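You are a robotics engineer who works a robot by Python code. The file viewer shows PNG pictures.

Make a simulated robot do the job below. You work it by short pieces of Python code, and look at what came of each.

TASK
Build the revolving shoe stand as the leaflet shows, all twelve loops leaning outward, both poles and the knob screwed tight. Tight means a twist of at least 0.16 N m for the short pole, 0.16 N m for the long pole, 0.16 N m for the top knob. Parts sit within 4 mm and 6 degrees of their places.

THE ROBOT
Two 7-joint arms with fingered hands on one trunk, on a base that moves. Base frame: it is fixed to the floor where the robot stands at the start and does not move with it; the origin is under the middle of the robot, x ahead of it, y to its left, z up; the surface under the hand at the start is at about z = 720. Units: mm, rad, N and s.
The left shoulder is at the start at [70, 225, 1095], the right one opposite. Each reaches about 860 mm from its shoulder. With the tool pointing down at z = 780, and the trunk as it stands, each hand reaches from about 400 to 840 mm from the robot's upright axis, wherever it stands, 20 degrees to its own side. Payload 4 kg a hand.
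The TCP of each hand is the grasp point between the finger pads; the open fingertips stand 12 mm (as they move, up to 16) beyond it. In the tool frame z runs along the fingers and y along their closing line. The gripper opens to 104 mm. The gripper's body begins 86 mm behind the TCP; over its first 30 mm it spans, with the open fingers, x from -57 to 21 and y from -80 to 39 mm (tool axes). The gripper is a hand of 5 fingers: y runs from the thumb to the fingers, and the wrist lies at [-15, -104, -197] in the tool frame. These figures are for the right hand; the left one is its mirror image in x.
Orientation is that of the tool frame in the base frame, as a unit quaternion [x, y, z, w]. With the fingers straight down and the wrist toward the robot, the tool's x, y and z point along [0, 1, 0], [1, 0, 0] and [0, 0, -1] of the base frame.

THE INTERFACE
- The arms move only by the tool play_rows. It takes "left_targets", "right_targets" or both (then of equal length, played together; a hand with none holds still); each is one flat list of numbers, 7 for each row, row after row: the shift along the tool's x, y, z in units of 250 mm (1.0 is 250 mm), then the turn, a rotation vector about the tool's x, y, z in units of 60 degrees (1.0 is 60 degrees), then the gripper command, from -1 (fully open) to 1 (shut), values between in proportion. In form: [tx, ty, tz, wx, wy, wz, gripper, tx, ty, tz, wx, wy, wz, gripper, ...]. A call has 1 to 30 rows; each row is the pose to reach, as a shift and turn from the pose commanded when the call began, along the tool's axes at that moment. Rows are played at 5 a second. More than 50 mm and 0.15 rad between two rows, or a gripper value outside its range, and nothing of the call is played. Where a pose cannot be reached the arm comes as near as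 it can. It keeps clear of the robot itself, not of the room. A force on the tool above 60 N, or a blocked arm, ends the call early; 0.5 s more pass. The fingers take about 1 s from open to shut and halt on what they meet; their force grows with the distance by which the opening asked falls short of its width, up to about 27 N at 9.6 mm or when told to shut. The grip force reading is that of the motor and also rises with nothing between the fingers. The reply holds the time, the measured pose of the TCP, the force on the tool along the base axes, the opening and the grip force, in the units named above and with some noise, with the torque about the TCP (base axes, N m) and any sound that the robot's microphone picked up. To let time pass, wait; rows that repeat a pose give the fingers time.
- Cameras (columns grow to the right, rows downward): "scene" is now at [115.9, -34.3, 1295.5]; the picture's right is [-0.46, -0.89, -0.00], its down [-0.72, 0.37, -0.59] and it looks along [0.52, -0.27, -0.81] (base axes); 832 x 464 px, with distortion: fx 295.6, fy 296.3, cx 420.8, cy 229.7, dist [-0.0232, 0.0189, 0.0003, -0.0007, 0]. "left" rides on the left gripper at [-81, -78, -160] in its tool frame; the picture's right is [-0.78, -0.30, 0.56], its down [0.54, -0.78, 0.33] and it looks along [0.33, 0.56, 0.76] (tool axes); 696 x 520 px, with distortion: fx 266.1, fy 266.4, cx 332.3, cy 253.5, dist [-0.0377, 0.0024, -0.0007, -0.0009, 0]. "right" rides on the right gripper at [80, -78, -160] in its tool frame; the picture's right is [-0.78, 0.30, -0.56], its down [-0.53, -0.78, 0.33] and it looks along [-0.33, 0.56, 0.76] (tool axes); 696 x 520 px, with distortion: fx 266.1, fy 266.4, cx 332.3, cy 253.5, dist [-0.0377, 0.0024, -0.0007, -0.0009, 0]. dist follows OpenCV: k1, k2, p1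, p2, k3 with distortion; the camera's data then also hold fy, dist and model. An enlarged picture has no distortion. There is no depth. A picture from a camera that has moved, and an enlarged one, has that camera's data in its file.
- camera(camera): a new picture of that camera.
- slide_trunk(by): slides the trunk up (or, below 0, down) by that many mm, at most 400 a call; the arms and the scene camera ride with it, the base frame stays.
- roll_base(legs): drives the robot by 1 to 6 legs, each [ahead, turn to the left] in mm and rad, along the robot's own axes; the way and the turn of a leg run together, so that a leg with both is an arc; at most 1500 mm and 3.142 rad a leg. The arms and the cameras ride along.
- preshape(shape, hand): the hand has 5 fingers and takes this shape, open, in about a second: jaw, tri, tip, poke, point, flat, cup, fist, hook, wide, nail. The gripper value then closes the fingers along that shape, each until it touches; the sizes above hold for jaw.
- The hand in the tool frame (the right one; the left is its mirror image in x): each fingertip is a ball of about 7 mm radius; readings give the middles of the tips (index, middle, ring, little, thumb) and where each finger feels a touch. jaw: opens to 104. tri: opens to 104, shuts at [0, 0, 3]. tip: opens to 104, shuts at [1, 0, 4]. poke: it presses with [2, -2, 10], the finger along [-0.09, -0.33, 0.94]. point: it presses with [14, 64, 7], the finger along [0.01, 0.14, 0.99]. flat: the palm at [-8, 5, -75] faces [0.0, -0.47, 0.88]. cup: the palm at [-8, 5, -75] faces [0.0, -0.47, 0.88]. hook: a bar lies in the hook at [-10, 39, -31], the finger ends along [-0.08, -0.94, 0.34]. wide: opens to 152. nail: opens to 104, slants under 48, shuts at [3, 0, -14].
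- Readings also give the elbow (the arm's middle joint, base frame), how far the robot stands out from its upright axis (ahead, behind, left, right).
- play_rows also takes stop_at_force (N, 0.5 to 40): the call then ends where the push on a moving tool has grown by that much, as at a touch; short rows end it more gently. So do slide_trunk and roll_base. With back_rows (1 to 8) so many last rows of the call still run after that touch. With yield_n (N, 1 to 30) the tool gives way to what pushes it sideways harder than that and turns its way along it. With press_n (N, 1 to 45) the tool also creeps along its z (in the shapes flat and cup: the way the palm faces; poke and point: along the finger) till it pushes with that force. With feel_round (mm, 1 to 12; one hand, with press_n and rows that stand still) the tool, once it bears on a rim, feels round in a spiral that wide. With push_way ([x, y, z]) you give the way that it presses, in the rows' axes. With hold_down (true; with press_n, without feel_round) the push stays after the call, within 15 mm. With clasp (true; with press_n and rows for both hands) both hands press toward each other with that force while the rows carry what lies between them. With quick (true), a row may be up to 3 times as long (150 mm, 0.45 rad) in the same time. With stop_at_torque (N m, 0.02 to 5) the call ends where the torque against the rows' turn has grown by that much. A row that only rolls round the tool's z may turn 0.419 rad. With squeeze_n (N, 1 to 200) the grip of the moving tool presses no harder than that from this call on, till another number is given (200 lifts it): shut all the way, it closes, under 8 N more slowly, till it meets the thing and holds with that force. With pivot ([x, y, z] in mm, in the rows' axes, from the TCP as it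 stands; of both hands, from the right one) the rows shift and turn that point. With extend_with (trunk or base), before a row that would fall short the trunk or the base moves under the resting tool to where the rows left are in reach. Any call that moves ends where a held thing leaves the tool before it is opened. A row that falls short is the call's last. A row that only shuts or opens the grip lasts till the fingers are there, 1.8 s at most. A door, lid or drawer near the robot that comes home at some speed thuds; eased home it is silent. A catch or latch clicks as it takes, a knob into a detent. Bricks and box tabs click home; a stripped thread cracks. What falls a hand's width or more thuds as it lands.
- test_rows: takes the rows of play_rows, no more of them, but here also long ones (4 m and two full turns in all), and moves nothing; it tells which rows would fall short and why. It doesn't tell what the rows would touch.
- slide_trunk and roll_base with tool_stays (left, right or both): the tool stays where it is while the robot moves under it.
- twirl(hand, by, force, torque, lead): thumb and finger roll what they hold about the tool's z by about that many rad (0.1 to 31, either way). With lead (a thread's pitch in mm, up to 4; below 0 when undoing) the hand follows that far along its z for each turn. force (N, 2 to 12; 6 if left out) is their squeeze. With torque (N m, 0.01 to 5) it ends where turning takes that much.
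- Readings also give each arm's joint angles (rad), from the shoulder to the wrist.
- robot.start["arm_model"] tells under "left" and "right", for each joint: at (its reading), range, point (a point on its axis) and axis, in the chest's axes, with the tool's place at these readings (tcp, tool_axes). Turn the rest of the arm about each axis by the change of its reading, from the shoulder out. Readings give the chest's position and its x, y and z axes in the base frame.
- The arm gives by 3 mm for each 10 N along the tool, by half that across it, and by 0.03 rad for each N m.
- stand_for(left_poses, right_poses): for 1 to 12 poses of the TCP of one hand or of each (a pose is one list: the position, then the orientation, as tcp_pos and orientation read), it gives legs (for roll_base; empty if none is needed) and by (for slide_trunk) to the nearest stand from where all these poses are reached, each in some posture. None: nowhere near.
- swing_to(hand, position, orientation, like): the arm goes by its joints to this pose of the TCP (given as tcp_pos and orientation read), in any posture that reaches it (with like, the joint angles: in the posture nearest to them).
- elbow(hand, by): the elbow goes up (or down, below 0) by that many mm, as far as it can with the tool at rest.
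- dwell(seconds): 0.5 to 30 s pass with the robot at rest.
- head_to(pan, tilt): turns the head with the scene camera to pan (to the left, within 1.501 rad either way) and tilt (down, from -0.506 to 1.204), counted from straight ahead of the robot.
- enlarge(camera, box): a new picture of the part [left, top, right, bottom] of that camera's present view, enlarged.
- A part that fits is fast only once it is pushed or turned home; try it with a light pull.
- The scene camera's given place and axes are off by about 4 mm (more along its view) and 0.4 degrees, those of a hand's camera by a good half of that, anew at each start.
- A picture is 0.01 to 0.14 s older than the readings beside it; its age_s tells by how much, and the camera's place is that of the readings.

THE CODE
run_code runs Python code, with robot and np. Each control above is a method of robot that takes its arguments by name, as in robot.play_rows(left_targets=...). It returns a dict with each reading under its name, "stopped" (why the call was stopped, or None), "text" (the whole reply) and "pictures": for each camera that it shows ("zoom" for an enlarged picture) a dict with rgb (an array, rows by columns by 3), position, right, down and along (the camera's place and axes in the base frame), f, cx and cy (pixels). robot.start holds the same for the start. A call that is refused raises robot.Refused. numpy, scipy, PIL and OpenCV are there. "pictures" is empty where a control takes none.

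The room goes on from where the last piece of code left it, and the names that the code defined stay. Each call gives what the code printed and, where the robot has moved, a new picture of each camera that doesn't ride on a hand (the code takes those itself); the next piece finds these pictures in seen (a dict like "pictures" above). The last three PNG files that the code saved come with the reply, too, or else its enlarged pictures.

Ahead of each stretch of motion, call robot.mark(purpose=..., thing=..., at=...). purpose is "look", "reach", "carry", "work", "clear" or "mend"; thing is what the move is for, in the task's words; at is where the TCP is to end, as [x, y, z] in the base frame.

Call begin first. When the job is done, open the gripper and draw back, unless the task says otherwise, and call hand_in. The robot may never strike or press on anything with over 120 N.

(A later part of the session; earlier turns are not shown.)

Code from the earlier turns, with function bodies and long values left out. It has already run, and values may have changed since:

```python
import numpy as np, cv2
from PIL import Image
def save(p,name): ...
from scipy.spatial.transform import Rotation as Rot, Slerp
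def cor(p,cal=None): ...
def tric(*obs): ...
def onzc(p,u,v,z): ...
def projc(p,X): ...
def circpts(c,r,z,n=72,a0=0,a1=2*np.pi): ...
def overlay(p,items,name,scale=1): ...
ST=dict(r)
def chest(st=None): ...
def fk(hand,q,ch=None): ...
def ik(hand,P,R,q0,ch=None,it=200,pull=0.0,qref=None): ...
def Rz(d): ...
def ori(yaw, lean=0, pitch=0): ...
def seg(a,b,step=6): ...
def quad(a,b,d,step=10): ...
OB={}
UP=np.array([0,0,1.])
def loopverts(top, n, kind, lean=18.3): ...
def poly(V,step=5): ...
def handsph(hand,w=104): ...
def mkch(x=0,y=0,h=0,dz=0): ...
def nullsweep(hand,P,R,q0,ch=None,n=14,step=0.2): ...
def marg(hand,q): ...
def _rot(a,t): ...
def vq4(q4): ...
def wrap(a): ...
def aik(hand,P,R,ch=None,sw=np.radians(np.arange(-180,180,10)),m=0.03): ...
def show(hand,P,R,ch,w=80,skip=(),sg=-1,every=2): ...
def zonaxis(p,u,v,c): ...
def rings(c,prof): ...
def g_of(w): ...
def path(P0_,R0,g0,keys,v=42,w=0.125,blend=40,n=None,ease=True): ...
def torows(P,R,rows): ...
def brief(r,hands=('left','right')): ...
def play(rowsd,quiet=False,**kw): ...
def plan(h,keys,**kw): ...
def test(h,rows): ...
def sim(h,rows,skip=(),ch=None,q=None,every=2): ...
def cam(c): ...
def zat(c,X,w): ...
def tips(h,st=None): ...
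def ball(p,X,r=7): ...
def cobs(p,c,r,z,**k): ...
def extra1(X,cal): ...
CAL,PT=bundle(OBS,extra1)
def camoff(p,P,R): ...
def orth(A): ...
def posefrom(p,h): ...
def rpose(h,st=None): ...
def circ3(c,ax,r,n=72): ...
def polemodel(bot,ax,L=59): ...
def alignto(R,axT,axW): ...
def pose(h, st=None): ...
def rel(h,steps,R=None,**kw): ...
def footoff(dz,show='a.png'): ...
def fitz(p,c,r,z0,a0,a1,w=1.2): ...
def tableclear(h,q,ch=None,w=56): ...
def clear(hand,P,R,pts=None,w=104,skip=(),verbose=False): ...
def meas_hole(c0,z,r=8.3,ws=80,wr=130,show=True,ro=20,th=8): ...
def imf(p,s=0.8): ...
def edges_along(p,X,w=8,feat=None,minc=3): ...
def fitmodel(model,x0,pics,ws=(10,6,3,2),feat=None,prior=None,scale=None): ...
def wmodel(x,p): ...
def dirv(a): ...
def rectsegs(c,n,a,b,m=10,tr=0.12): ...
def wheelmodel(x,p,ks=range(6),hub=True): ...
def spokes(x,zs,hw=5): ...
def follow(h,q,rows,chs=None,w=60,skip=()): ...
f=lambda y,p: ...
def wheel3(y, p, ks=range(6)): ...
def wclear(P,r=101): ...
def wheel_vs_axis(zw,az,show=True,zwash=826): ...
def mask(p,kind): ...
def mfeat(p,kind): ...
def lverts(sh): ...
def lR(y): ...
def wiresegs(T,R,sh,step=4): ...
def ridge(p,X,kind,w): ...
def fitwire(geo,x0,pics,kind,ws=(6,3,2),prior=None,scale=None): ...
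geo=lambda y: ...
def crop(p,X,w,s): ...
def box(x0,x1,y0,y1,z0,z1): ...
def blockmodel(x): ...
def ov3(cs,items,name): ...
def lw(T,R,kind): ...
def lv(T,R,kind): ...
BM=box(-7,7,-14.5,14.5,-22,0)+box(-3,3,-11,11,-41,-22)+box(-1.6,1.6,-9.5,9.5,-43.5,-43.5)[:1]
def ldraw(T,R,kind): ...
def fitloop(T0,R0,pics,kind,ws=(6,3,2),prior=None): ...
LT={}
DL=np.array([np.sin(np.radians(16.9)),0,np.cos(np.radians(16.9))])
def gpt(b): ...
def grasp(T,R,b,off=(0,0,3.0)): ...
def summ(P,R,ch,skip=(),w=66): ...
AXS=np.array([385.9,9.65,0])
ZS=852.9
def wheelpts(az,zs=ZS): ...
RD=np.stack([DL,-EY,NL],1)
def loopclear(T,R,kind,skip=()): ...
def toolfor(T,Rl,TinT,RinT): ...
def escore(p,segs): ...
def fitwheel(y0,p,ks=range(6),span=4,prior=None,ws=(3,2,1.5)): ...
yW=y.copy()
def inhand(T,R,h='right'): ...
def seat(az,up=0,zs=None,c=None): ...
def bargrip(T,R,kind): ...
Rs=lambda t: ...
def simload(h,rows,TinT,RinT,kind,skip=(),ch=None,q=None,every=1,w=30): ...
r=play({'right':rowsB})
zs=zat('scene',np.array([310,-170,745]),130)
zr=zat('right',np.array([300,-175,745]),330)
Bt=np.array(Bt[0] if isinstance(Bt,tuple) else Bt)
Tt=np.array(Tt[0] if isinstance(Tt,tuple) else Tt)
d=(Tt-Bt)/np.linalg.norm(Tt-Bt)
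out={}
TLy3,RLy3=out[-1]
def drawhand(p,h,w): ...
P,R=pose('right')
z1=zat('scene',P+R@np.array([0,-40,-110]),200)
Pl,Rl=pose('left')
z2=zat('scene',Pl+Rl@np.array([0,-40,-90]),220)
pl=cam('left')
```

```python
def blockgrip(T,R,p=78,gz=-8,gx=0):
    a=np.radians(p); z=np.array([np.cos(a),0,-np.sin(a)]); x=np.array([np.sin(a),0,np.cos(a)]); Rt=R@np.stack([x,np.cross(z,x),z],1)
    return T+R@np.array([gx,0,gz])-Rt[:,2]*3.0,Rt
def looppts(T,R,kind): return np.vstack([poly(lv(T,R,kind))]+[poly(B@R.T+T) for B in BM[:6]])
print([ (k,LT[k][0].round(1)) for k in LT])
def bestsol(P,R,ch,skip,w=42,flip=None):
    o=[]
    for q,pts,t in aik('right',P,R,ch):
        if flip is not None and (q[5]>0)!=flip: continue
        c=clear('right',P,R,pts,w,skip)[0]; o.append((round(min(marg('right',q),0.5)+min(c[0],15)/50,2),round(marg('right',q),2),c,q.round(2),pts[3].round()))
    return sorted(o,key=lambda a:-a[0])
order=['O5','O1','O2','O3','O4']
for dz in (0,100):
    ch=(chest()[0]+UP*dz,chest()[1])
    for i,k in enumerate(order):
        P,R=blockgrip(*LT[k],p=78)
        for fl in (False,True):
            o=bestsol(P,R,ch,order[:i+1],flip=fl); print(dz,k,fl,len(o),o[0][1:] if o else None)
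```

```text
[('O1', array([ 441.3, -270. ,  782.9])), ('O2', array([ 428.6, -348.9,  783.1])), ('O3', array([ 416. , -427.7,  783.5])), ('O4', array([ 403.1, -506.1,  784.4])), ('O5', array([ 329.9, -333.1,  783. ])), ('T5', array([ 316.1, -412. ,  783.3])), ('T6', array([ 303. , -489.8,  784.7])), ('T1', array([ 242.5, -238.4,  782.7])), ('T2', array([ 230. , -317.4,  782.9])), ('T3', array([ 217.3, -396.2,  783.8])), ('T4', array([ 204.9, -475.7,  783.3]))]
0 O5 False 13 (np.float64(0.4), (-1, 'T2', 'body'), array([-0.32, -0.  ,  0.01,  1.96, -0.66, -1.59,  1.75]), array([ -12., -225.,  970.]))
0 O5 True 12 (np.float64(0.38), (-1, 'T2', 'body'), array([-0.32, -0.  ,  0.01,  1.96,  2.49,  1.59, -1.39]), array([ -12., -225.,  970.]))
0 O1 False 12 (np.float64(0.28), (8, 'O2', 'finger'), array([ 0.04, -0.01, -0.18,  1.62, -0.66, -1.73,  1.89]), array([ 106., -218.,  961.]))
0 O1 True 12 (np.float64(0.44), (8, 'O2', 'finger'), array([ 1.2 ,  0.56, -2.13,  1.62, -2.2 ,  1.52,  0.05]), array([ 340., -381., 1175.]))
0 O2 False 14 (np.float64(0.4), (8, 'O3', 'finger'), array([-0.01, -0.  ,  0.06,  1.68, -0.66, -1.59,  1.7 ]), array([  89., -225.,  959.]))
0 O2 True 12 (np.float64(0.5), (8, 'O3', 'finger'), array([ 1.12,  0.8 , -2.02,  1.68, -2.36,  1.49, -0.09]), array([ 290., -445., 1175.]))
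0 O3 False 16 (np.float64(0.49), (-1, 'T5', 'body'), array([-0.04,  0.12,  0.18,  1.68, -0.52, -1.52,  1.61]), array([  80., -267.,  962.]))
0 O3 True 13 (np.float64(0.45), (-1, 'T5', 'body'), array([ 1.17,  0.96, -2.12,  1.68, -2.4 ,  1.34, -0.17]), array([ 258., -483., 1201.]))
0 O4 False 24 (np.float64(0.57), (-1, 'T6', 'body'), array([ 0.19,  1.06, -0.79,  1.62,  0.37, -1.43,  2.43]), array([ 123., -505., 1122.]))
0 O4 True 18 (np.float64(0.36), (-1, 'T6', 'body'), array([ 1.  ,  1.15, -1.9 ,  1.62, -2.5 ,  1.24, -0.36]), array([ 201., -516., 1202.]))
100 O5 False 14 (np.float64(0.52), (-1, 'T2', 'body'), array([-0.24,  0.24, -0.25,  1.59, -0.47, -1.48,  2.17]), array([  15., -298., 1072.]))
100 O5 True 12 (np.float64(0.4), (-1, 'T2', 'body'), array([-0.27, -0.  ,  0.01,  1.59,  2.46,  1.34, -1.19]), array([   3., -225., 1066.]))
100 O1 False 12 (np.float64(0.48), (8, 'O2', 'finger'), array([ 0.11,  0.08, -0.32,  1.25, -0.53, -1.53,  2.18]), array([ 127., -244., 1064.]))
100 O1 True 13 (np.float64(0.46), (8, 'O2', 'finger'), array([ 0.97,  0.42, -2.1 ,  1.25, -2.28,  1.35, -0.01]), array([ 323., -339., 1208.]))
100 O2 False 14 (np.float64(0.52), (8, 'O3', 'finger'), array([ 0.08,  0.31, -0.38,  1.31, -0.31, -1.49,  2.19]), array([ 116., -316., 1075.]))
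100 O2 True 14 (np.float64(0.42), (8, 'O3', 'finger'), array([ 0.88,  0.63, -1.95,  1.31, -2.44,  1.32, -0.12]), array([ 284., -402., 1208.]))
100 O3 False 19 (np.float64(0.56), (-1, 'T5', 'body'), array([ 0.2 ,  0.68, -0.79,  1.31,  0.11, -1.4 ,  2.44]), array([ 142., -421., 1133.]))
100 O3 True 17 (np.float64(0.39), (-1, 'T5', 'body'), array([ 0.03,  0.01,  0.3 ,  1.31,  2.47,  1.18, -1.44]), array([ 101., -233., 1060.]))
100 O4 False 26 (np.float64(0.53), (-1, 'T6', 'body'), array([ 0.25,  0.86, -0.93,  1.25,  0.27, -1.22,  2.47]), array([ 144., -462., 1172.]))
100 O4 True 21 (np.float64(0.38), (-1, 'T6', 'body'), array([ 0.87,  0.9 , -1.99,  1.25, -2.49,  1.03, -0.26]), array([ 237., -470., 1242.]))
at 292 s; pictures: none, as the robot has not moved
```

```python
def handsph(hand,w=104):
    S=[]
    def add(a,b,r,nm): S.extend([(*p,r,nm) for p in seg(a,b,8)])
    add((-15,-104,-197),(-15,-104,-197),38,0); add((-15,-90,-178),(-15,-62,-140),37,0)
    for x in(-41,-18,6):
        add((x,-55,-128),(x,22,-88),16,1)
    add((0,-55,-100),(0,-48-w/10,-68),19,2); add((0,-48-w/10,-65),(0,-w/2-8,2),9,2)
    for x,z in((8,3),(-10,4)):
        add((x,25,-82),(x,30+w/4,z-45),9,3); add((x,30+w/4,z-45),(x,w/2+7,z),8,3)
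    for x in(-27,-42):
        add((x,25,-82),(x,28,-48),9,3); add((x,28,-48),(x+3,-7,-58),8,3)
    add((80,-78,-160),(90,-95,-183),23,4); add((90,-95,-183),(20,-95,-190),10,4)
    S=np.array(S)
    if hand=='left': S[:,0]*=-1
    return S
OB0=dict(OB)
ZS2=ZS+273
def ringpts(azs,kind,zs): return np.vstack([looppts(*seat(a,0,zs),kind) for a in azs])
chT=(chest()[0]+UP*155,chest()[1])
for kind,zs,ps in(('O',ZS,(82,68)),('T',ZS2,(82,70,55))):
  for p_ in ps:
    for az in (-10,22,52,82,112,142,202,262):
        n=5 if (kind=='T' or p_<80) else 4
        OB.clear(); OB.update({k:OB0[k] for k in('leaflet','wall','strut','rail')}); OB['ring']=ringpts([az-60*i for i in range(1,n+1)],kind,zs); OB['stud']=wheelpts(az,zs)
        if kind=='T': OB['ringO']=ringpts(range(0,360,30),'O',ZS)
        P,R=blockgrip(*seat(az,0,zs),p=p_)
        o=bestsol(P,R,chT,['stud'],flip=False); print(kind,p_,az,len(o),o[0][1:] if o else None)
OB.clear(); OB.update(OB0)
```

```text
O 82 -10 10 (np.float64(0.11), (24, 'ring', 'finger'), array([ 0.82, -0.3 , -1.68,  0.51,  0.72, -1.6 ,  2.88]), array([ 296., -106., 1231.]))
O 82 22 12 (np.float64(0.18), (24, 'ring', 'finger'), array([ 0.73, -0.22, -1.63,  0.78,  0.33, -1.57,  2.57]), array([ 281., -129., 1207.]))
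O 82 52 13 (np.float64(0.3), (24, 'ring', 'finger'), array([ 0.61, -0.1 , -1.57,  1.07,  0.01, -1.47,  2.2 ]), array([ 258., -168., 1177.]))
O 82 82 15 (np.float64(0.45), (24, 'ring', 'finger'), array([ 0.56,  0.05, -1.62,  1.33, -0.1 , -1.26,  1.86]), array([ 248., -220., 1164.]))
O 82 112 16 (np.float64(0.5), (24, 'ring', 'finger'), array([ 0.86,  0.14, -2.06,  1.52,  0.02, -0.98,  1.86]), array([ 315., -249., 1221.]))
O 82 142 16 (np.float64(0.59), (24, 'ring', 'finger'), array([ 0.82,  0.33, -1.98,  1.61,  0.09, -0.61,  1.25]), array([ 300., -310., 1221.]))
O 82 202 16 (np.float64(0.52), (24, 'ring', 'finger'), array([ 0.99,  0.4 , -2.05,  1.45,  1.87, -0.55, -1.19]), array([ 329., -333., 1267.]))
O 82 262 14 (np.float64(0.54), (24, 'ring', 'finger'), array([ 1.02,  0.14, -1.99,  0.96,  1.88, -1.32, -2.17]), array([ 348., -247., 1264.]))
O 68 -10 3 (np.float64(0.1), (5, 'ring', 'thumb'), array([ 0.5 , -0.3 , -1.  ,  0.67, -0.29, -1.67,  2.87]), array([ 229., -108., 1177.]))
O 68 22 9 (np.float64(0.27), (5, 'ring', 'thumb'), array([ 0.6 , -0.13, -1.55,  0.96, -0.  , -1.56,  2.73]), array([ 256., -160., 1177.]))
O 68 52 14 (np.float64(0.42), (5, 'ring', 'thumb'), array([ 0.56,  0.01, -1.6 ,  1.21, -0.16, -1.35,  2.42]), array([ 246., -207., 1164.]))
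O 68 82 16 (np.float64(0.54), (5, 'ring', 'thumb'), array([ 0.73,  0.14, -1.91,  1.4 , -0.1 , -1.07,  2.3 ]), array([ 287., -248., 1195.]))
O 68 112 16 (np.float64(0.57), (5, 'ring', 'thumb'), array([ 0.8 ,  0.26, -1.99,  1.51, -0.13, -0.7 ,  2.  ]), array([ 300., -290., 1214.]))
O 68 142 16 (np.float64(0.54), (5, 'ring', 'thumb'), array([ 0.88,  0.35, -2.03,  1.51,  0.26, -0.28,  1.29]), array([ 310., -318., 1235.]))
O 68 202 16 (np.float64(0.55), (5, 'ring', 'thumb'), array([ 0.98,  0.29, -2.02,  1.22,  2.13, -0.82, -1.29]), array([ 334., -298., 1257.]))
O 68 262 16 (np.float64(0.38), (5, 'ring', 'thumb'), array([ 0.86, -0.02, -1.7 ,  0.69,  1.52, -1.62, -2.07]), array([ 320., -194., 1227.]))
T 82 -10 0 None
T 82 22 5 (np.float64(0.11), (6, 'ring', 'thumb'), array([ 1.52, -0.08, -1.85,  1.56,  1.23, -1.88,  2.89]), array([ 398., -174., 1423.]))
T 82 52 7 (np.float64(0.29), (6, 'ring', 'thumb'), array([ 1.66, -0.11, -1.98,  1.76,  1.13, -1.63,  2.66]), array([ 397., -165., 1464.]))
T 82 82 17 (np.float64(0.41), (6, 'ring', 'thumb'), array([ 1.54,  0.01, -1.9 ,  1.99,  0.81, -1.58,  2.3 ]), array([ 402., -203., 1428.]))
T 82 112 18 (np.float64(0.32), (6, 'ring', 'thumb'), array([ 1.94, -0.07, -2.23,  2.19,  0.7 , -1.01,  2.35]), array([ 382., -181., 1551.]))
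T 82 142 18 (np.float64(0.22), (6, 'ring', 'thumb'), array([ 0.09, -0.07, -0.69,  2.3 ,  0.24, -1.78, -0.03]), array([ 116., -187., 1119.]))
T 82 202 11 (np.float64(0.39), (6, 'ring', 'thumb'), array([ 1.7 ,  0.57, -2.1 ,  2.12,  2.01, -0.64, -0.73]), array([ 361., -383., 1472.]))
T 82 262 8 (np.float64(0.55), (6, 'ring', 'thumb'), array([ 1.65,  0.36, -2.01,  1.68,  2.24, -1.42, -1.84]), array([ 388., -320., 1462.]))
T 70 -10 6 (np.float64(0.19), (5, 'ring', 'thumb'), array([ 1.71, -0.14, -2.11,  1.52,  1.6 , -1.73, -2.81]), array([ 394., -157., 1480.]))
T 70 22 0 None
T 70 52 9 (np.float64(0.21), (5, 'ring', 'thumb'), array([ 1.52, -0.  , -1.92,  1.91,  0.83, -1.71,  2.79]), array([ 401., -200., 1420.]))
T 70 82 16 (np.float64(0.41), (5, 'ring', 'thumb'), array([ 1.66,  0.05, -2.06,  2.1 ,  0.68, -1.37,  2.58]), array([ 402., -219., 1463.]))
T 70 112 18 (np.float64(0.29), (5, 'ring', 'thumb'), array([ 0.09, -0.08, -0.74,  2.23,  0.04, -1.63,  0.51]), array([ 116., -183., 1119.]))
T 70 142 17 (np.float64(0.27), (5, 'ring', 'thumb'), array([ 1.8 ,  0.32, -2.26,  2.24,  0.46, -0.5 ,  1.84]), array([ 386., -310., 1505.]))
T 70 202 11 (np.float64(0.55), (5, 'ring', 'thumb'), array([ 1.51,  0.56, -1.9 ,  1.96,  2.11, -0.92, -0.74]), array([ 363., -379., 1421.]))
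T 70 262 7 (np.float64(0.44), (5, 'ring', 'thumb'), array([ 1.62,  0.24, -2.01,  1.57,  2.22, -1.57, -1.7 ]), array([ 398., -281., 1450.]))
T 55 -10 4 (np.float64(0.2), (6, 'ring', 'wrist'), array([ 1.68, -0.2 , -2.15,  1.59,  1.44, -1.8 , -2.54]), array([ 391., -139., 1468.]))
T 55 22 8 (np.float64(0.22), (6, 'ring', 'wrist'), array([ 1.71, -0.17, -2.16,  1.82,  1.09, -1.68, -2.79]), array([ 392., -147., 1477.]))
T 55 52 14 (np.float64(0.19), (6, 'ring', 'wrist'), array([ 1.2 ,  0.15, -1.77,  2.03,  0.32, -1.82,  2.74]), array([ 378., -249., 1322.]))
T 55 82 15 (np.float64(0.33), (6, 'ring', 'wrist'), array([ 1.47,  0.23, -2.04,  2.18,  0.31, -1.33,  2.67]), array([ 396., -279., 1404.]))
T 55 112 16 (np.float64(0.28), (6, 'ring', 'wrist'), array([ 1.61,  0.36, -2.17,  2.23,  0.19, -0.78,  2.43]), array([ 388., -323., 1445.]))
T 55 142 16 (np.float64(0.37), (6, 'ring', 'wrist'), array([ 1.61,  0.51, -2.15,  2.14,  0.81, -0.26,  1.41]), array([ 371., -366., 1445.]))
T 55 202 9 (np.float64(0.54), (6, 'ring', 'wrist'), array([ 1.45,  0.47, -1.89,  1.75,  2.32, -1.12, -0.78]), array([ 374., -352., 1403.]))
T 55 262 6 (np.float64(0.33), (6, 'ring', 'wrist'), array([ 1.64,  0.04, -2.16,  1.4 ,  2.33, -1.68, -1.64]), array([ 402., -217., 1458.]))
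at 292 s; pictures: none, as the robot has not moved
```

```python
zs=zat('scene',np.array([285,-225,745]),70); zr=zat('right',np.array([285,-225,745]),150)
def grid(p,name,step=50):
    im=p['rgb'].copy()
    for u in range(0,im.shape[1],step): cv2.line(im,(u,0),(u,6),(255,255,0),1); cv2.putText(im,str(u),(u+2,16),0,0.35,(255,255,0))
    for v in range(0,im.shape[0],step): cv2.line(im,(0,v),(6,v),(255,255,0),1); cv2.putText(im,str(v),(8,v+4),0,0.35,(255,255,0))
    Image.fromarray(im).save(name)
grid(zs,'a.png'); grid(zr,'b.png')
print(cor(zr)['position'],cor(zs)['position'])
print(np.vstack([B@RLy3.T+TLy3 for B in BM]).min(0), lv(TLy3,RLy3,'O').round(1))
```

```text
[ 305.16 -123.81 1120.89] [ 114.28  -27.29 1492.57]
[ 268.8  -266.52  729.98] [[ 282.3 -218.9  744.8]
 [ 275.1 -168.6  740. ]
 [ 293.9  -83.3  733.3]
 [ 309.9  -69.9  732.8]
 [ 331.8  -74.6  734.2]
 [ 340.7  -93.3  736.2]
 [ 321.9 -178.7  743. ]
 [ 294.2 -221.5  745.6]]
at 292 s; pictures: a.png, b.png
```

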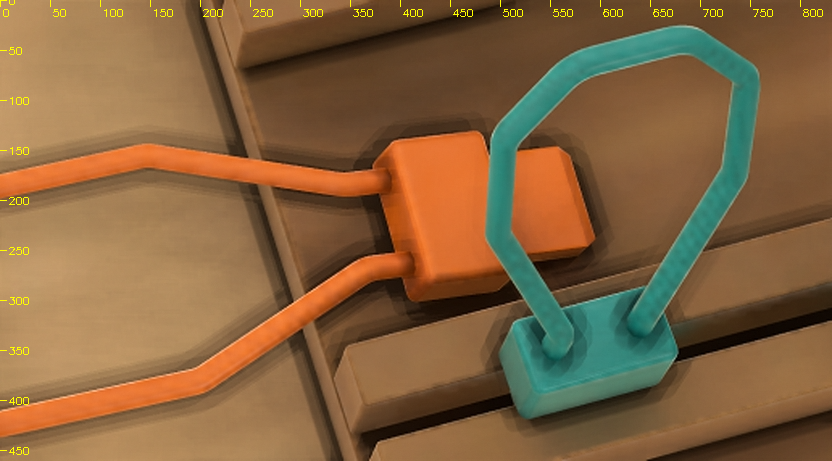

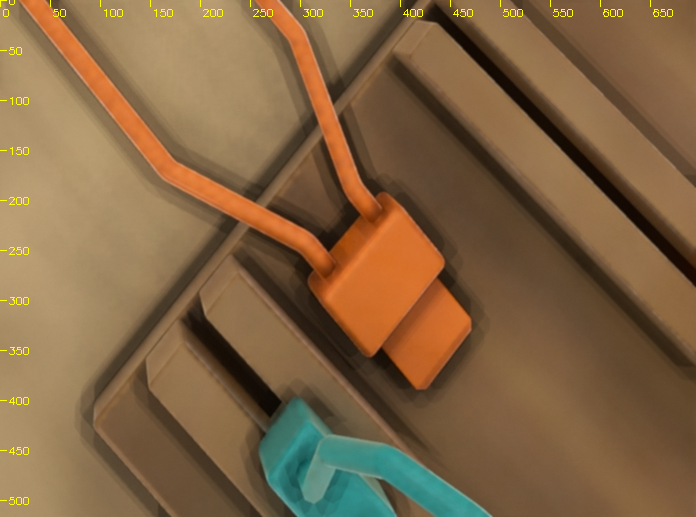

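```python
zs1=zat('scene',np.array([305,-165,745]),130); zr1=zat('right',np.array([300,-170,745]),300); zl1=zat('left',np.array([305,-130,745]),200)
# anchor each camera on the wheel so that the views agree
def anchor(c,y,ks=range(6),w=None):
    p=zat(c,y[:3],w or (150 if c=='scene' else 330)); y1,res,fr=fitwheel(y,p,ks,span=2,ws=(6,4,3,2)); return y1,res,fr,p
for c in('scene','left','right'):
    try:
        y1,res,fr,p=anchor(c,yW); print(c,y1,res,fr)
    except Exception as e: print(c,e)
T,R,res,n=fitloop(TLy3+UP*3,RLy3,[zs1,zr1,zl1],'O',ws=(10,6,3,2)); print(T,R,res,n); print(lv(T,R,'O').round(1)); print(np.vstack([B@R.T+T for B in BM]).min(0))
overlay(zl1,ldraw(T,R,'O'),'a.png'); overlay(zs1,ldraw(T,R,'O'),'b.png'); overlay(zr1,ldraw(T,R,'O'),'c.png')
TLy4,RLy4=T,R
for nm,a,b in(('rail back end top',(345,346),(240,268)),('rail front end top',(368,405),(207,302)),('mid rail front top',(243,38),(408,50))):
    print(nm,onzc(zs,*a,761),onzc(zr,*b,761))
for z in (728,732,736): print('floor edge',z,onzc(zs,225,40,z),onzc(zs,325,350,z),onzc(zr,385,65,z),onzc(zr,245,228,z))
```

```text
scene [385.93   9.68 851.17  21.74  -0.     0.  ] 0.2242485956153104 0.967741935483871
left [387.34  11.04 851.41  21.8   -0.    -0.  ] 0.22940453687207252 0.9486486486486486
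right [387.79   8.99 851.76  21.66  -0.     0.  ] 0.2509781414146472 0.9708404802744426
[ 287.49 -222.87  743.23] [[ 0.04 -0.98  0.22]
 [ 0.24  0.22  0.95]
 [-0.97  0.02  0.24]] 0.5174040916458835 162
[[ 282.1 -219.3  746.2]
 [ 275.  -168.8  743.9]
 [ 294.1  -83.3  739.2]
 [ 310.2  -70.1  738.1]
 [ 332.1  -75.   737.7]
 [ 341.   -93.9  738.4]
 [ 321.9 -179.3  743.1]
 [ 294.  -222.   746. ]]
[ 267.77 -266.51  730.35]
rail back end top [ 264.98 -196.6   761.  ] [ 268.37 -197.47  761.  ]
rail front end top [ 252.73 -195.47  761.  ] [ 257.95 -194.57  761.  ]
mid rail front top [ 331.49 -206.45  761.  ] [ 336.1  -207.37  761.  ]
floor edge 728 [ 342.46 -210.57  728.  ] [ 272.72 -199.89  728.  ] [ 331.42 -211.15  728.  ] [ 273.65 -199.63  728.  ]
floor edge 732 [ 341.27 -209.61  732.  ] [ 271.89 -198.99  732.  ] [ 331.15 -210.26  732.  ] [ 273.97 -198.86  732.  ]
floor edge 736 [ 340.08 -208.65  736.  ] [ 271.06 -198.09  736.  ] [ 330.89 -209.37  736.  ] [ 274.29 -198.08  736.  ]
at 292 s; pictures: a.png, b.png, c.png
```

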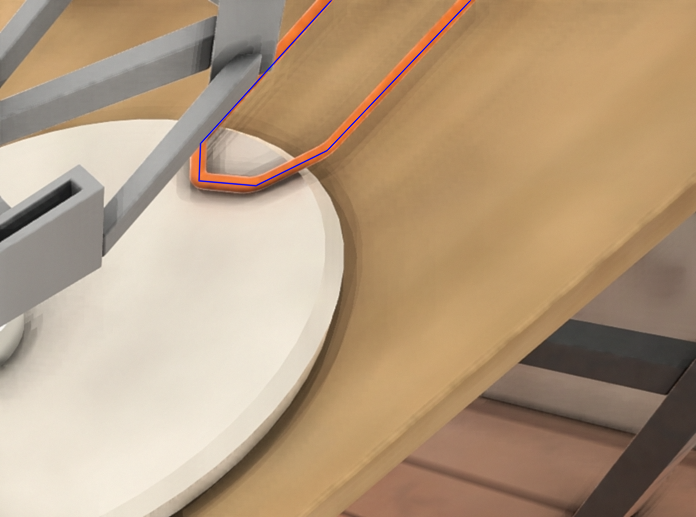

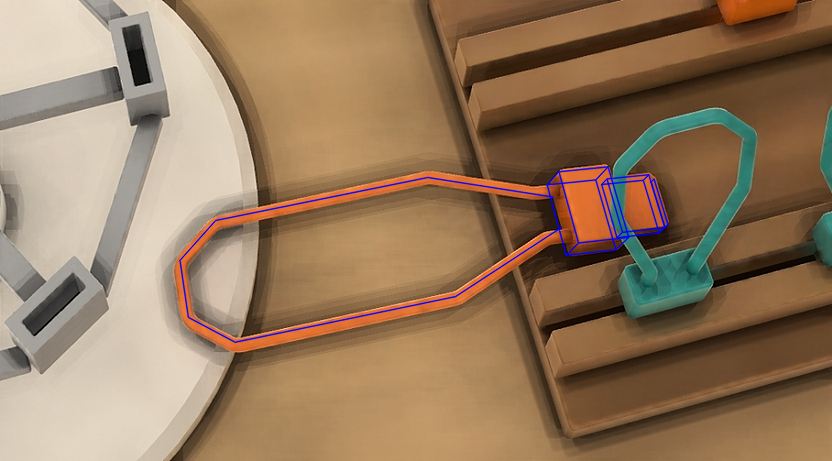

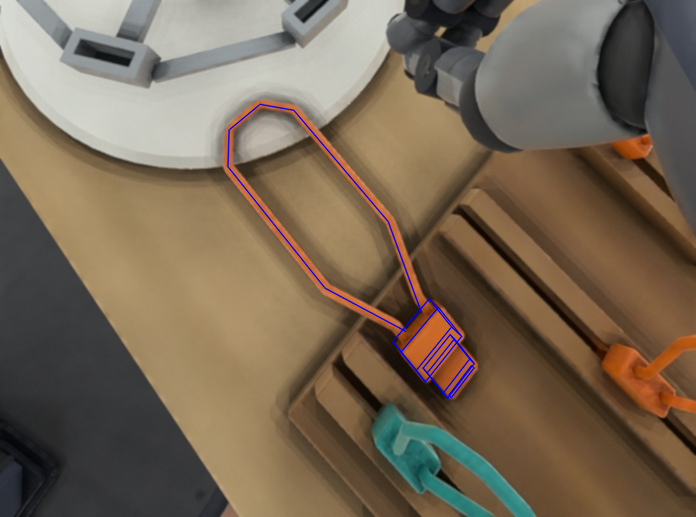

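```python
def anch(p,y1,y0,rot=True):
    """return picture p with its camera moved so that the wheel seen at y1 lies at y0"""
    q=cor(p); Rm=np.eye(3)
    if rot: Rm=(Rot.from_rotvec([-y0[5],y0[4],0])*Rot.from_euler('z',y0[3]-y1[3],degrees=True)*Rot.from_rotvec([-y1[5],y1[4],0]).inv()).as_matrix()
    o={k:v for k,v in q.items()}; o['position']=Rm@(q['position']-y1[:3])+y0[:3]
    for k in('right','down','along'): o[k]=Rm@q[k]
    o['cam']='none'; return o
CAL['none']=np.zeros(6)
yW=np.r_[385.95,9.6,851.2,21.73,0,0]
A_={c:anchor(c,yW)[0] for c in('scene','left','right')}
pp=[anch(p,A_[p['cam']],yW) for p in(zs1,zr1,zl1)]
T,R,res,n=fitloop(TLy4,RLy4,pp,'O',ws=(4,3,2)); print(T,R,res,n); print(lv(T,R,'O').round(1)); print(np.vstack([B@R.T+T for B in BM]).min(0))
TLy4,RLy4=T,R
ux=dirv(-9.2); uy=dirv(80.8)
def boxpts(c,a0,a1,b0,b1,zz,st=4): return np.array([c+ux*a+uy*b+UP*z for a in np.arange(a0,a1+.1,st) for b in np.arange(b0,b1+.1,st) for z in zz])
OB['railT']=boxpts(np.array([265.5,-196.8,0]),-34,-2,-330,-2,(759,748,738))
OB['railM']=boxpts(np.array([332.,-206.5,0]),2,34,-330,-2,(759,748,738))
OB['railF']=boxpts(np.array([332.,-206.5,0])+ux*101,2,34,-330,-2,(759,748,738))
OB['disc']=np.vstack([circpts(AXS,r_,735.5,int(r_*1.2)) for r_ in range(40,128,6)])
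OB['table']=np.array([[x,y,717.] for x in range(230,420,4) for y in range(-200,-80,4)])
OB['floor']=boxpts(np.array([265.5,-199,0]),0,70,-120,-2,(727,))
OB0=dict(OB)
def moved(s,psi):
    piv=TLy4+RLy4@np.array([0,0,-43.]); d=RLy4@DL; d[2]=0; d/=np.linalg.norm(d); Rm=Rz(psi)
    return piv+d*s+Rm@(TLy4-piv),Rm@RLy4
for s in (40,50):
  for psi in (0,12,25):
    for p_ in (42,50,58):
        T,R=moved(s,psi); P,Rt=blockgrip(T,R,p=p_,gz=-10)
        o=bestsol(P,Rt,chest(),['table','floor'],w=40,flip=False)
        print(s,psi,p_,P.round(),clear('right',P,Rt,None,40),o[0][1:] if o else None)
```

```text
[ 286.   -222.21  748.03] [[ 0.06 -0.98  0.21]
 [ 0.21  0.21  0.95]
 [-0.98 -0.01  0.22]] 0.12029442367492335 160
[[ 280.5 -218.6  750.8]
 [ 273.3 -168.2  747.1]
 [ 292.2  -82.8  740.7]
 [ 308.2  -69.5  739.6]
 [ 330.1  -74.3  739.8]
 [ 339.1  -93.1  741.1]
 [ 320.2 -178.5  747.6]
 [ 292.4 -221.2  750.9]]
[ 266.57 -266.05  735.99]
40 0 42 [ 293. -191.  748.] [(1, 'railT', 'thumb'), (3, 'railM', 'finger'), (12, 'floor', 'finger')] (np.float64(0.5), (1, 'railT', 'thumb'), array([-0.3 ,  0.28, -0.74,  1.88, -0.81, -1.51,  0.91]), array([  -7., -305.,  979.]))
40 0 50 [ 293. -191.  748.] [(1, 'railT', 'thumb'), (4, 'railM', 'finger'), (13, 'floor', 'finger')] (np.float64(0.49), (1, 'railT', 'thumb'), array([-0.32,  0.15, -0.68,  1.79, -0.98, -1.51,  0.8 ]), array([ -17., -264.,  973.]))
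40 0 58 [ 293. -191.  748.] [(1, 'railT', 'thumb'), (4, 'railM', 'finger'), (12, 'floor', 'finger')] (np.float64(0.42), (1, 'railT', 'thumb'), array([-0.34,  0.02, -0.61,  1.68, -1.16, -1.49,  0.71]), array([ -23., -221.,  973.]))
40 12 42 [ 286. -190.  748.] [(-5, 'railT', 'thumb'), (11, 'railM', 'finger'), (12, 'floor', 'thumb')] (np.float64(0.58), (-5, 'railT', 'thumb'), array([-0.37,  0.36, -0.75,  1.94, -0.82, -1.35,  0.82]), array([ -25., -330.,  992.]))
40 12 50 [ 286. -190.  748.] [(-5, 'railT', 'thumb'), (12, 'floor', 'thumb'), (12, 'railM', 'finger')] (np.float64(0.51), (-5, 'railT', 'thumb'), array([-0.28,  0.34, -0.86,  1.85, -0.89, -1.49,  0.82]), array([  -3., -322.,  983.]))
40 12 58 [ 286. -190.  748.] [(-5, 'railT', 'thumb'), (12, 'floor', 'thumb'), (12, 'railM', 'finger')] (np.float64(0.52), (-5, 'railT', 'thumb'), array([-0.32,  0.22, -0.8 ,  1.76, -1.06, -1.49,  0.73]), array([ -16., -285.,  977.]))
40 25 42 [ 278. -191.  748.] [(-10, 'railT', 'thumb'), (12, 'floor', 'thumb'), (14, 'table', 'finger')] (np.float64(0.53), (-10, 'railT', 'thumb'), array([-0.46,  0.43, -0.71,  1.99, -0.82, -1.15,  0.7 ]), array([ -47., -353., 1009.]))
40 25 50 [ 278. -191.  748.] [(-10, 'railT', 'thumb'), (12, 'floor', 'thumb'), (13, 'table', 'finger')] (np.float64(0.6), (-10, 'railT', 'thumb'), array([-0.35,  0.45, -0.88,  1.92, -0.91, -1.32,  0.75]), array([ -18., -355.,  999.]))
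40 25 58 [ 278. -191.  748.] [(-10, 'railT', 'thumb'), (12, 'floor', 'thumb'), (13, 'table', 'finger')] (np.float64(0.54), (-10, 'railT', 'thumb'), array([-0.26,  0.43, -1.  ,  1.83, -0.99, -1.47,  0.76]), array([   5., -347.,  990.]))
50 0 42 [ 295. -181.  748.] [(7, 'railM', 'finger'), (10, 'railT', 'thumb'), (14, 'table', 'finger')] (np.float64(0.57), (7, 'railM', 'finger'), array([-0.36,  0.17, -0.64,  1.86, -0.9 , -1.42,  0.83]), array([ -29., -270.,  978.]))
50 0 50 [ 295. -181.  748.] [(8, 'railM', 'finger'), (11, 'railT', 'thumb'), (13, 'table', 'finger')] (np.float64(0.47), (8, 'railM', 'finger'), array([-0.3 ,  0.14, -0.7 ,  1.77, -0.98, -1.54,  0.81]), array([ -10., -259.,  971.]))
50 0 58 [ 295. -181.  748.] [(9, 'railM', 'finger'), (11, 'railT', 'thumb'), (12, 'table', 'finger')] (np.float64(0.41), (9, 'railM', 'finger'), array([-0.32,  0.01, -0.63,  1.66, -1.16, -1.51,  0.72]), array([ -18., -217.,  971.]))
50 12 42 [ 288. -181.  748.] [(4, 'railT', 'thumb'), (14, 'table', 'finger'), (15, 'railM', 'finger')] (np.float64(0.59), (4, 'railT', 'thumb'), array([-0.33,  0.35, -0.78,  1.92, -0.82, -1.38,  0.83]), array([ -16., -327.,  988.]))
50 12 50 [ 288. -180.  748.] [(5, 'railT', 'thumb'), (13, 'table', 'finger'), (15, 'railM', 'finger')] (np.float64(0.61), (5, 'railT', 'thumb'), array([-0.36,  0.24, -0.75,  1.84, -0.98, -1.4 ,  0.74]), array([ -28., -290.,  981.]))
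50 12 58 [ 288. -180.  748.] [(5, 'railT', 'thumb'), (12, 'table', 'finger'), (16, 'railM', 'finger')] (np.float64(0.5), (5, 'railT', 'thumb'), array([-0.3 ,  0.21, -0.82,  1.74, -1.06, -1.51,  0.73]), array([ -10., -279.,  974.]))
50 25 42 [ 280. -182.  748.] [(-4, 'railT', 'thumb'), (14, 'table', 'finger'), (15, 'floor', 'thumb')] (np.float64(0.54), (-4, 'railT', 'thumb'), array([-0.42,  0.43, -0.76,  1.98, -0.82, -1.19,  0.72]), array([ -37., -351., 1004.]))
50 25 50 [ 280. -181.  748.] [(-4, 'railT', 'thumb'), (13, 'table', 'finger'), (15, 'floor', 'thumb')] (np.float64(0.61), (-4, 'railT', 'thumb'), array([-0.32,  0.44, -0.91,  1.9 , -0.91, -1.35,  0.76]), array([ -10., -350.,  995.]))
50 25 58 [ 280. -181.  748.] [(-3, 'railT', 'thumb'), (12, 'table', 'finger'), (15, 'floor', 'thumb')] (np.float64(0.52), (-3, 'railT', 'thumb'), array([-0.24,  0.41, -1.03,  1.81, -0.98, -1.49,  0.76]), array([  11., -341.,  986.]))
at 292 s; pictures: 575_zoom.png, 577_zoom.png, 579_zoom.png
```

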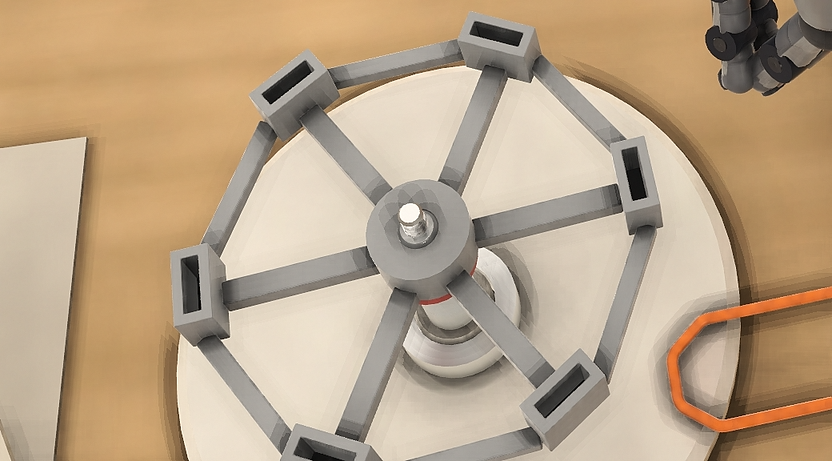

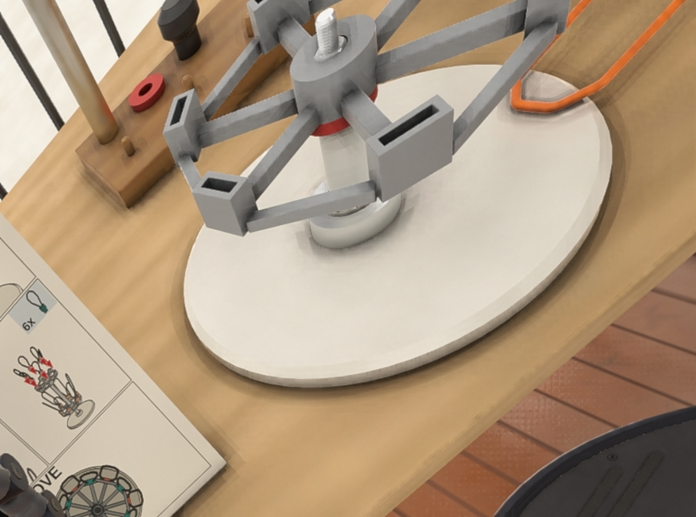

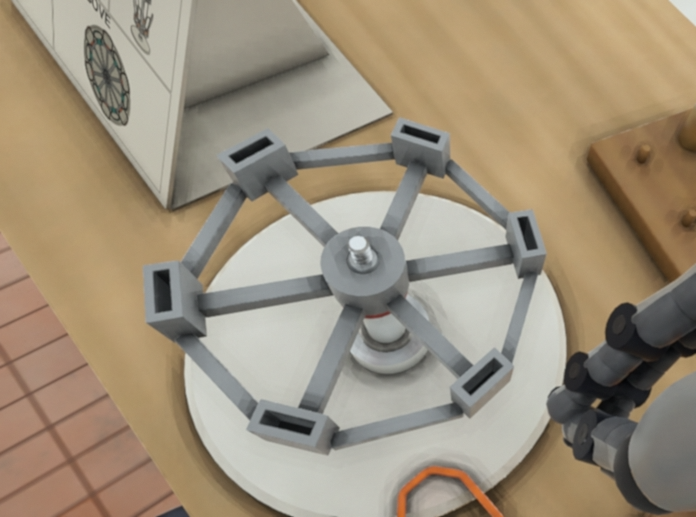

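```python
T2_,R2_=moved(53,5)
for b in (52,60,68,76):
    for tl in (0,6,12):
        Rw=RD@Rot.from_euler('y',-tl,degrees=True).as_matrix()
        o=[]
        for T,R in((TLy4,RLy4),(T2_,R2_)):
            Rt=R@Rw; P=T+R@gpt(b)-Rt[:,2]*3.3; o.append((P.round(),Rt[:,2].round(2),clear('right',P,Rt,None,64,['table'])[:2]))
        print(b,tl,o)
```

```text
52 0 [(array([ 298., -169.,  750.]), array([-0.01, -0.07, -1.  ]), [(3, 'T1', 'body'), (10, 'railM', 'finger')]), (array([ 301., -116.,  750.]), array([-0.  , -0.07, -1.  ]), [(3, 'disc', 'finger'), (25, 'stud', 'body')])]
52 6 [(array([ 298., -169.,  750.]), array([-0.03, -0.17, -0.98]), [(10, 'railM', 'finger'), (15, 'T1', 'body')]), (array([ 301., -115.,  750.]), array([-0.01, -0.18, -0.98]), [(2, 'disc', 'finger'), (19, 'stud', 'body')])]
52 12 [(array([ 298., -168.,  750.]), array([-0.05, -0.27, -0.96]), [(11, 'railM', 'finger'), (24, 'floor', 'finger')]), (array([ 301., -115.,  750.]), array([-0.03, -0.28, -0.96]), [(1, 'disc', 'finger'), (15, 'stud', 'body')])]
60 0 [(array([ 299., -161.,  750.]), array([-0.01, -0.07, -1.  ]), [(11, 'T1', 'body'), (18, 'railM', 'finger')]), (array([ 302., -108.,  750.]), array([-0.  , -0.07, -1.  ]), [(0, 'disc', 'finger'), (20, 'stud', 'body')])]
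60 6 [(array([ 299., -161.,  750.]), array([-0.03, -0.17, -0.98]), [(18, 'railM', 'finger'), (23, 'T1', 'body')]), (array([ 302., -108.,  750.]), array([-0.01, -0.18, -0.98]), [(-1, 'disc', 'finger'), (16, 'stud', 'body')])]
60 12 [(array([ 300., -161.,  750.]), array([-0.05, -0.27, -0.96]), [(18, 'railM', 'finger'), (28, 'stud', 'cam')]), (array([ 302., -107.,  750.]), array([-0.03, -0.28, -0.96]), [(-1, 'disc', 'finger'), (10, 'stud', 'body')])]
68 0 [(array([ 301., -153.,  749.]), array([-0.01, -0.07, -1.  ]), [(19, 'T1', 'body'), (26, 'railM', 'finger')]), (array([ 303., -100.,  749.]), array([-0.  , -0.07, -1.  ]), [(0, 'disc', 'finger'), (16, 'stud', 'body')])]
68 6 [(array([ 301., -153.,  749.]), array([-0.03, -0.17, -0.98]), [(26, 'railM', 'finger'), (31, 'T1', 'body')]), (array([ 303., -100.,  749.]), array([-0.01, -0.18, -0.98]), [(-1, 'disc', 'finger'), (11, 'stud', 'body')])]
68 12 [(array([ 301., -153.,  749.]), array([-0.05, -0.27, -0.96]), [(25, 'stud', 'cam'), (26, 'railM', 'finger')]), (array([303., -99., 749.]), array([-0.03, -0.28, -0.96]), [(-2, 'disc', 'finger'), (3, 'stud', 'body')])]
76 0 [(array([ 303., -146.,  749.]), array([-0.01, -0.07, -1.  ]), [(27, 'T1', 'body'), (28, 'disc', 'finger')]), (array([304., -92., 749.]), array([-0.  , -0.07, -1.  ]), [(-1, 'disc', 'finger'), (12, 'stud', 'body')])]
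76 6 [(array([ 303., -145.,  749.]), array([-0.03, -0.17, -0.98]), [(28, 'disc', 'finger'), (34, 'railM', 'finger')]), (array([304., -92., 749.]), array([-0.01, -0.18, -0.98]), [(-2, 'disc', 'finger'), (4, 'stud', 'body')])]
76 12 [(array([ 303., -145.,  748.]), array([-0.05, -0.27, -0.96]), [(24, 'stud', 'cam'), (28, 'disc', 'finger')]), (array([304., -91., 748.]), array([-0.03, -0.28, -0.96]), [(-4, 'stud', 'body'), (-3, 'disc', 'finger')])]
at 292 s; pictures: none, as the robot has not moved
```

```python
Rw=RD@Rot.from_euler('y',-3,degrees=True).as_matrix()
Rd=RLy4@Rw; Pd=TLy4+RLy4@gpt(58)-Rd[:,2]*3.3
def moved2(s,psi,dx=0):
    piv=TLy4+RLy4@np.array([0,0,-11.]); d=RLy4@DL; d[2]=0; d/=np.linalg.norm(d); Rm=Rz(psi)
    return piv+d*s+np.array([dx,0,0])+Rm@(TLy4-piv),Rm@RLy4
T2_,R2_=moved2(52,8,0)
Rd2=R2_@Rw; Pd2=T2_+R2_@gpt(58)-Rd2[:,2]*3.3+UP*1.5
print(Pd,Pd2,clear('right',Pd,Rd,None,64),clear('right',Pd2,Rd2,None,62))
P,Rt=blockgrip(T2_,R2_,p=48,gz=-10); print(P,clear('right',P,Rt,None,40))
for t in (0,.25,.5,.75,1): 
    T,R=moved2(52*t,8*t); print(loopclear(T,R,'O',['floor','table','disc']))
rowsC=plan('right',[(Pd-Rd[:,2]*95+np.array([5,0,0]),Rd,g_of(66),45),(Pd-Rd[:,2]*22,Rd,g_of(66))])
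q=sim('right',rowsC,every=1)
```

```text
[ 299.01 -163.02  749.85] [ 300.38 -110.79  751.35] [(15, 'T1', 'body'), (16, 'railM', 'finger'), (18, 'table', 'finger')] [(1, 'disc', 'finger'), (20, 'stud', 'finger'), (20, 'table', 'finger')]
[ 295.11 -179.21  748.28] [(9, 'railT', 'thumb'), (10, 'railM', 'finger'), (13, 'table', 'finger')]
((6, 'railT'), 736)
((7, 'railT'), 736)
((8, 'railT'), 736)
((9, 'railT'), 736)
((12, 'railT'), 736)
0 [ 359. -134.  929.] e0 [-0.11  0.51 -0.26  2.36  0.56 -1.46  0.53] [  62. -381.  999.] [(75, 'stud', 'finger'), (108, 'O1', 'finger')]
1 [ 352. -136.  918.] e0 [-0.15  0.5  -0.3   2.39  0.42 -1.46  0.57] [  50. -376.  997.] [(66, 'stud', 'finger'), (110, 'T1', 'thumb')]
2 [ 342. -139.  903.] e0 [-0.2   0.47 -0.37  2.41  0.21 -1.47  0.63] [  32. -367.  994.] [(56, 'stud', 'finger'), (93, 'T1', 'thumb')]
3 [ 333. -142.  887.] e0 [-0.26  0.43 -0.44  2.4   0.   -1.47  0.68] [  14. -356.  992.] [(50, 'stud', 'finger'), (78, 'T1', 'thumb')]
4 [ 323. -146.  872.] e0 [-0.31  0.39 -0.52  2.38 -0.21 -1.47  0.73] [  -3. -343.  990.] [(49, 'stud', 'finger'), (68, 'T1', 'thumb')]
5 [ 313. -149.  856.] e0 [-0.35  0.35 -0.58  2.34 -0.41 -1.47  0.79] [ -18. -329.  989.] [(54, 'stud', 'finger'), (61, 'T1', 'finger')]
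6 [ 306. -152.  833.] e0 [-0.39  0.33 -0.61  2.27 -0.54 -1.43  0.86] [ -30. -323.  991.] [(44, 'T1', 'finger'), (58, 'stud', 'finger')]
7 [ 302. -156.  804.] e0 [-0.41  0.34 -0.61  2.18 -0.57 -1.35  0.92] [ -36. -325.  994.] [(29, 'T1', 'finger'), (43, 'railM', 'finger')]
8 [ 300. -159.  782.] e0 [-0.41  0.35 -0.61  2.12 -0.58 -1.29  0.96] [ -38. -327.  995.] [(27, 'T1', 'finger'), (27, 'railM', 'finger')]
9 [ 299. -160.  772.] e0 [-0.42  0.35 -0.61  2.08 -0.59 -1.26  0.99] [ -39. -328.  996.] [(21, 'railM', 'finger'), (23, 'T1', 'body')]
at 292 s; pictures: none, as the robot has not moved
```

```python
robot.mark(purpose='mend',thing='fallen orange loop',at=[float(x) for x in Pd])
r=play({'right':rowsC})
def truepose(y=None,ks=range(6),h='right',save_=None):
    y=yW if y is None else y
    p=cam(h); y1,res,fr=fitwheel(y,p,ks,span=2,ws=(6,4,3,2),prior=lambda v:[(v[4]-y[4])*800,(v[5]-y[5])*800,(v[3]-y[3])*8])
    if save_: overlay(p,wheel3(y1,p,ks),save_,2)
    P,R=posefrom(p,h); print('anchor',(y1-y).round(3),round(res,2),round(fr,2))
    return P-(y1[:3]-y[:3]),R,y1
Pt,Rt,y1=truepose(ks=[2,3,4],save_='a.png'); print(Pt,rowsC[-1][0],pose('right')[0])
zr=anch(zat('right',Pd,260),y1,yW,rot=False)
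tp=np.array(ST['right_fingertips'])@Rt.T+Pt
overlay(zr,ldraw(TLy4,RLy4,'O')+[ball(zr,t) for t in tp[[0,1,4]]],'b.png')
```

```text
! right joints allow a turn about the tool's z of: [0.873, -5.411]
right t 294.1 [ 300.04 -160.02  769.46] yaw -12.1 z [-0.015, -0.123, -0.992] F [0.4, -0.2, -0.3] T [-0.02, 0.0, -0.03] w 64.8 f 0.1 
    q [-0.421, 0.344, -0.606, 2.079, -0.588, -1.246, 0.979] elb [-38.3, -325.7, 994.6] chest [-0.3, -0.5, 1289.1]
    right joints allow a turn about the tool's z of [0.873, -5.411]
anchor [ 0.29 -1.01  0.92 -0.04 -0.    0.01] 0.26 0.96
[ 299.98 -158.98  768.37] [ 299.4  -160.29  771.68] [ 300.04 -160.02  769.46]
at 294 s; pictures: scene, a.png, b.png
```

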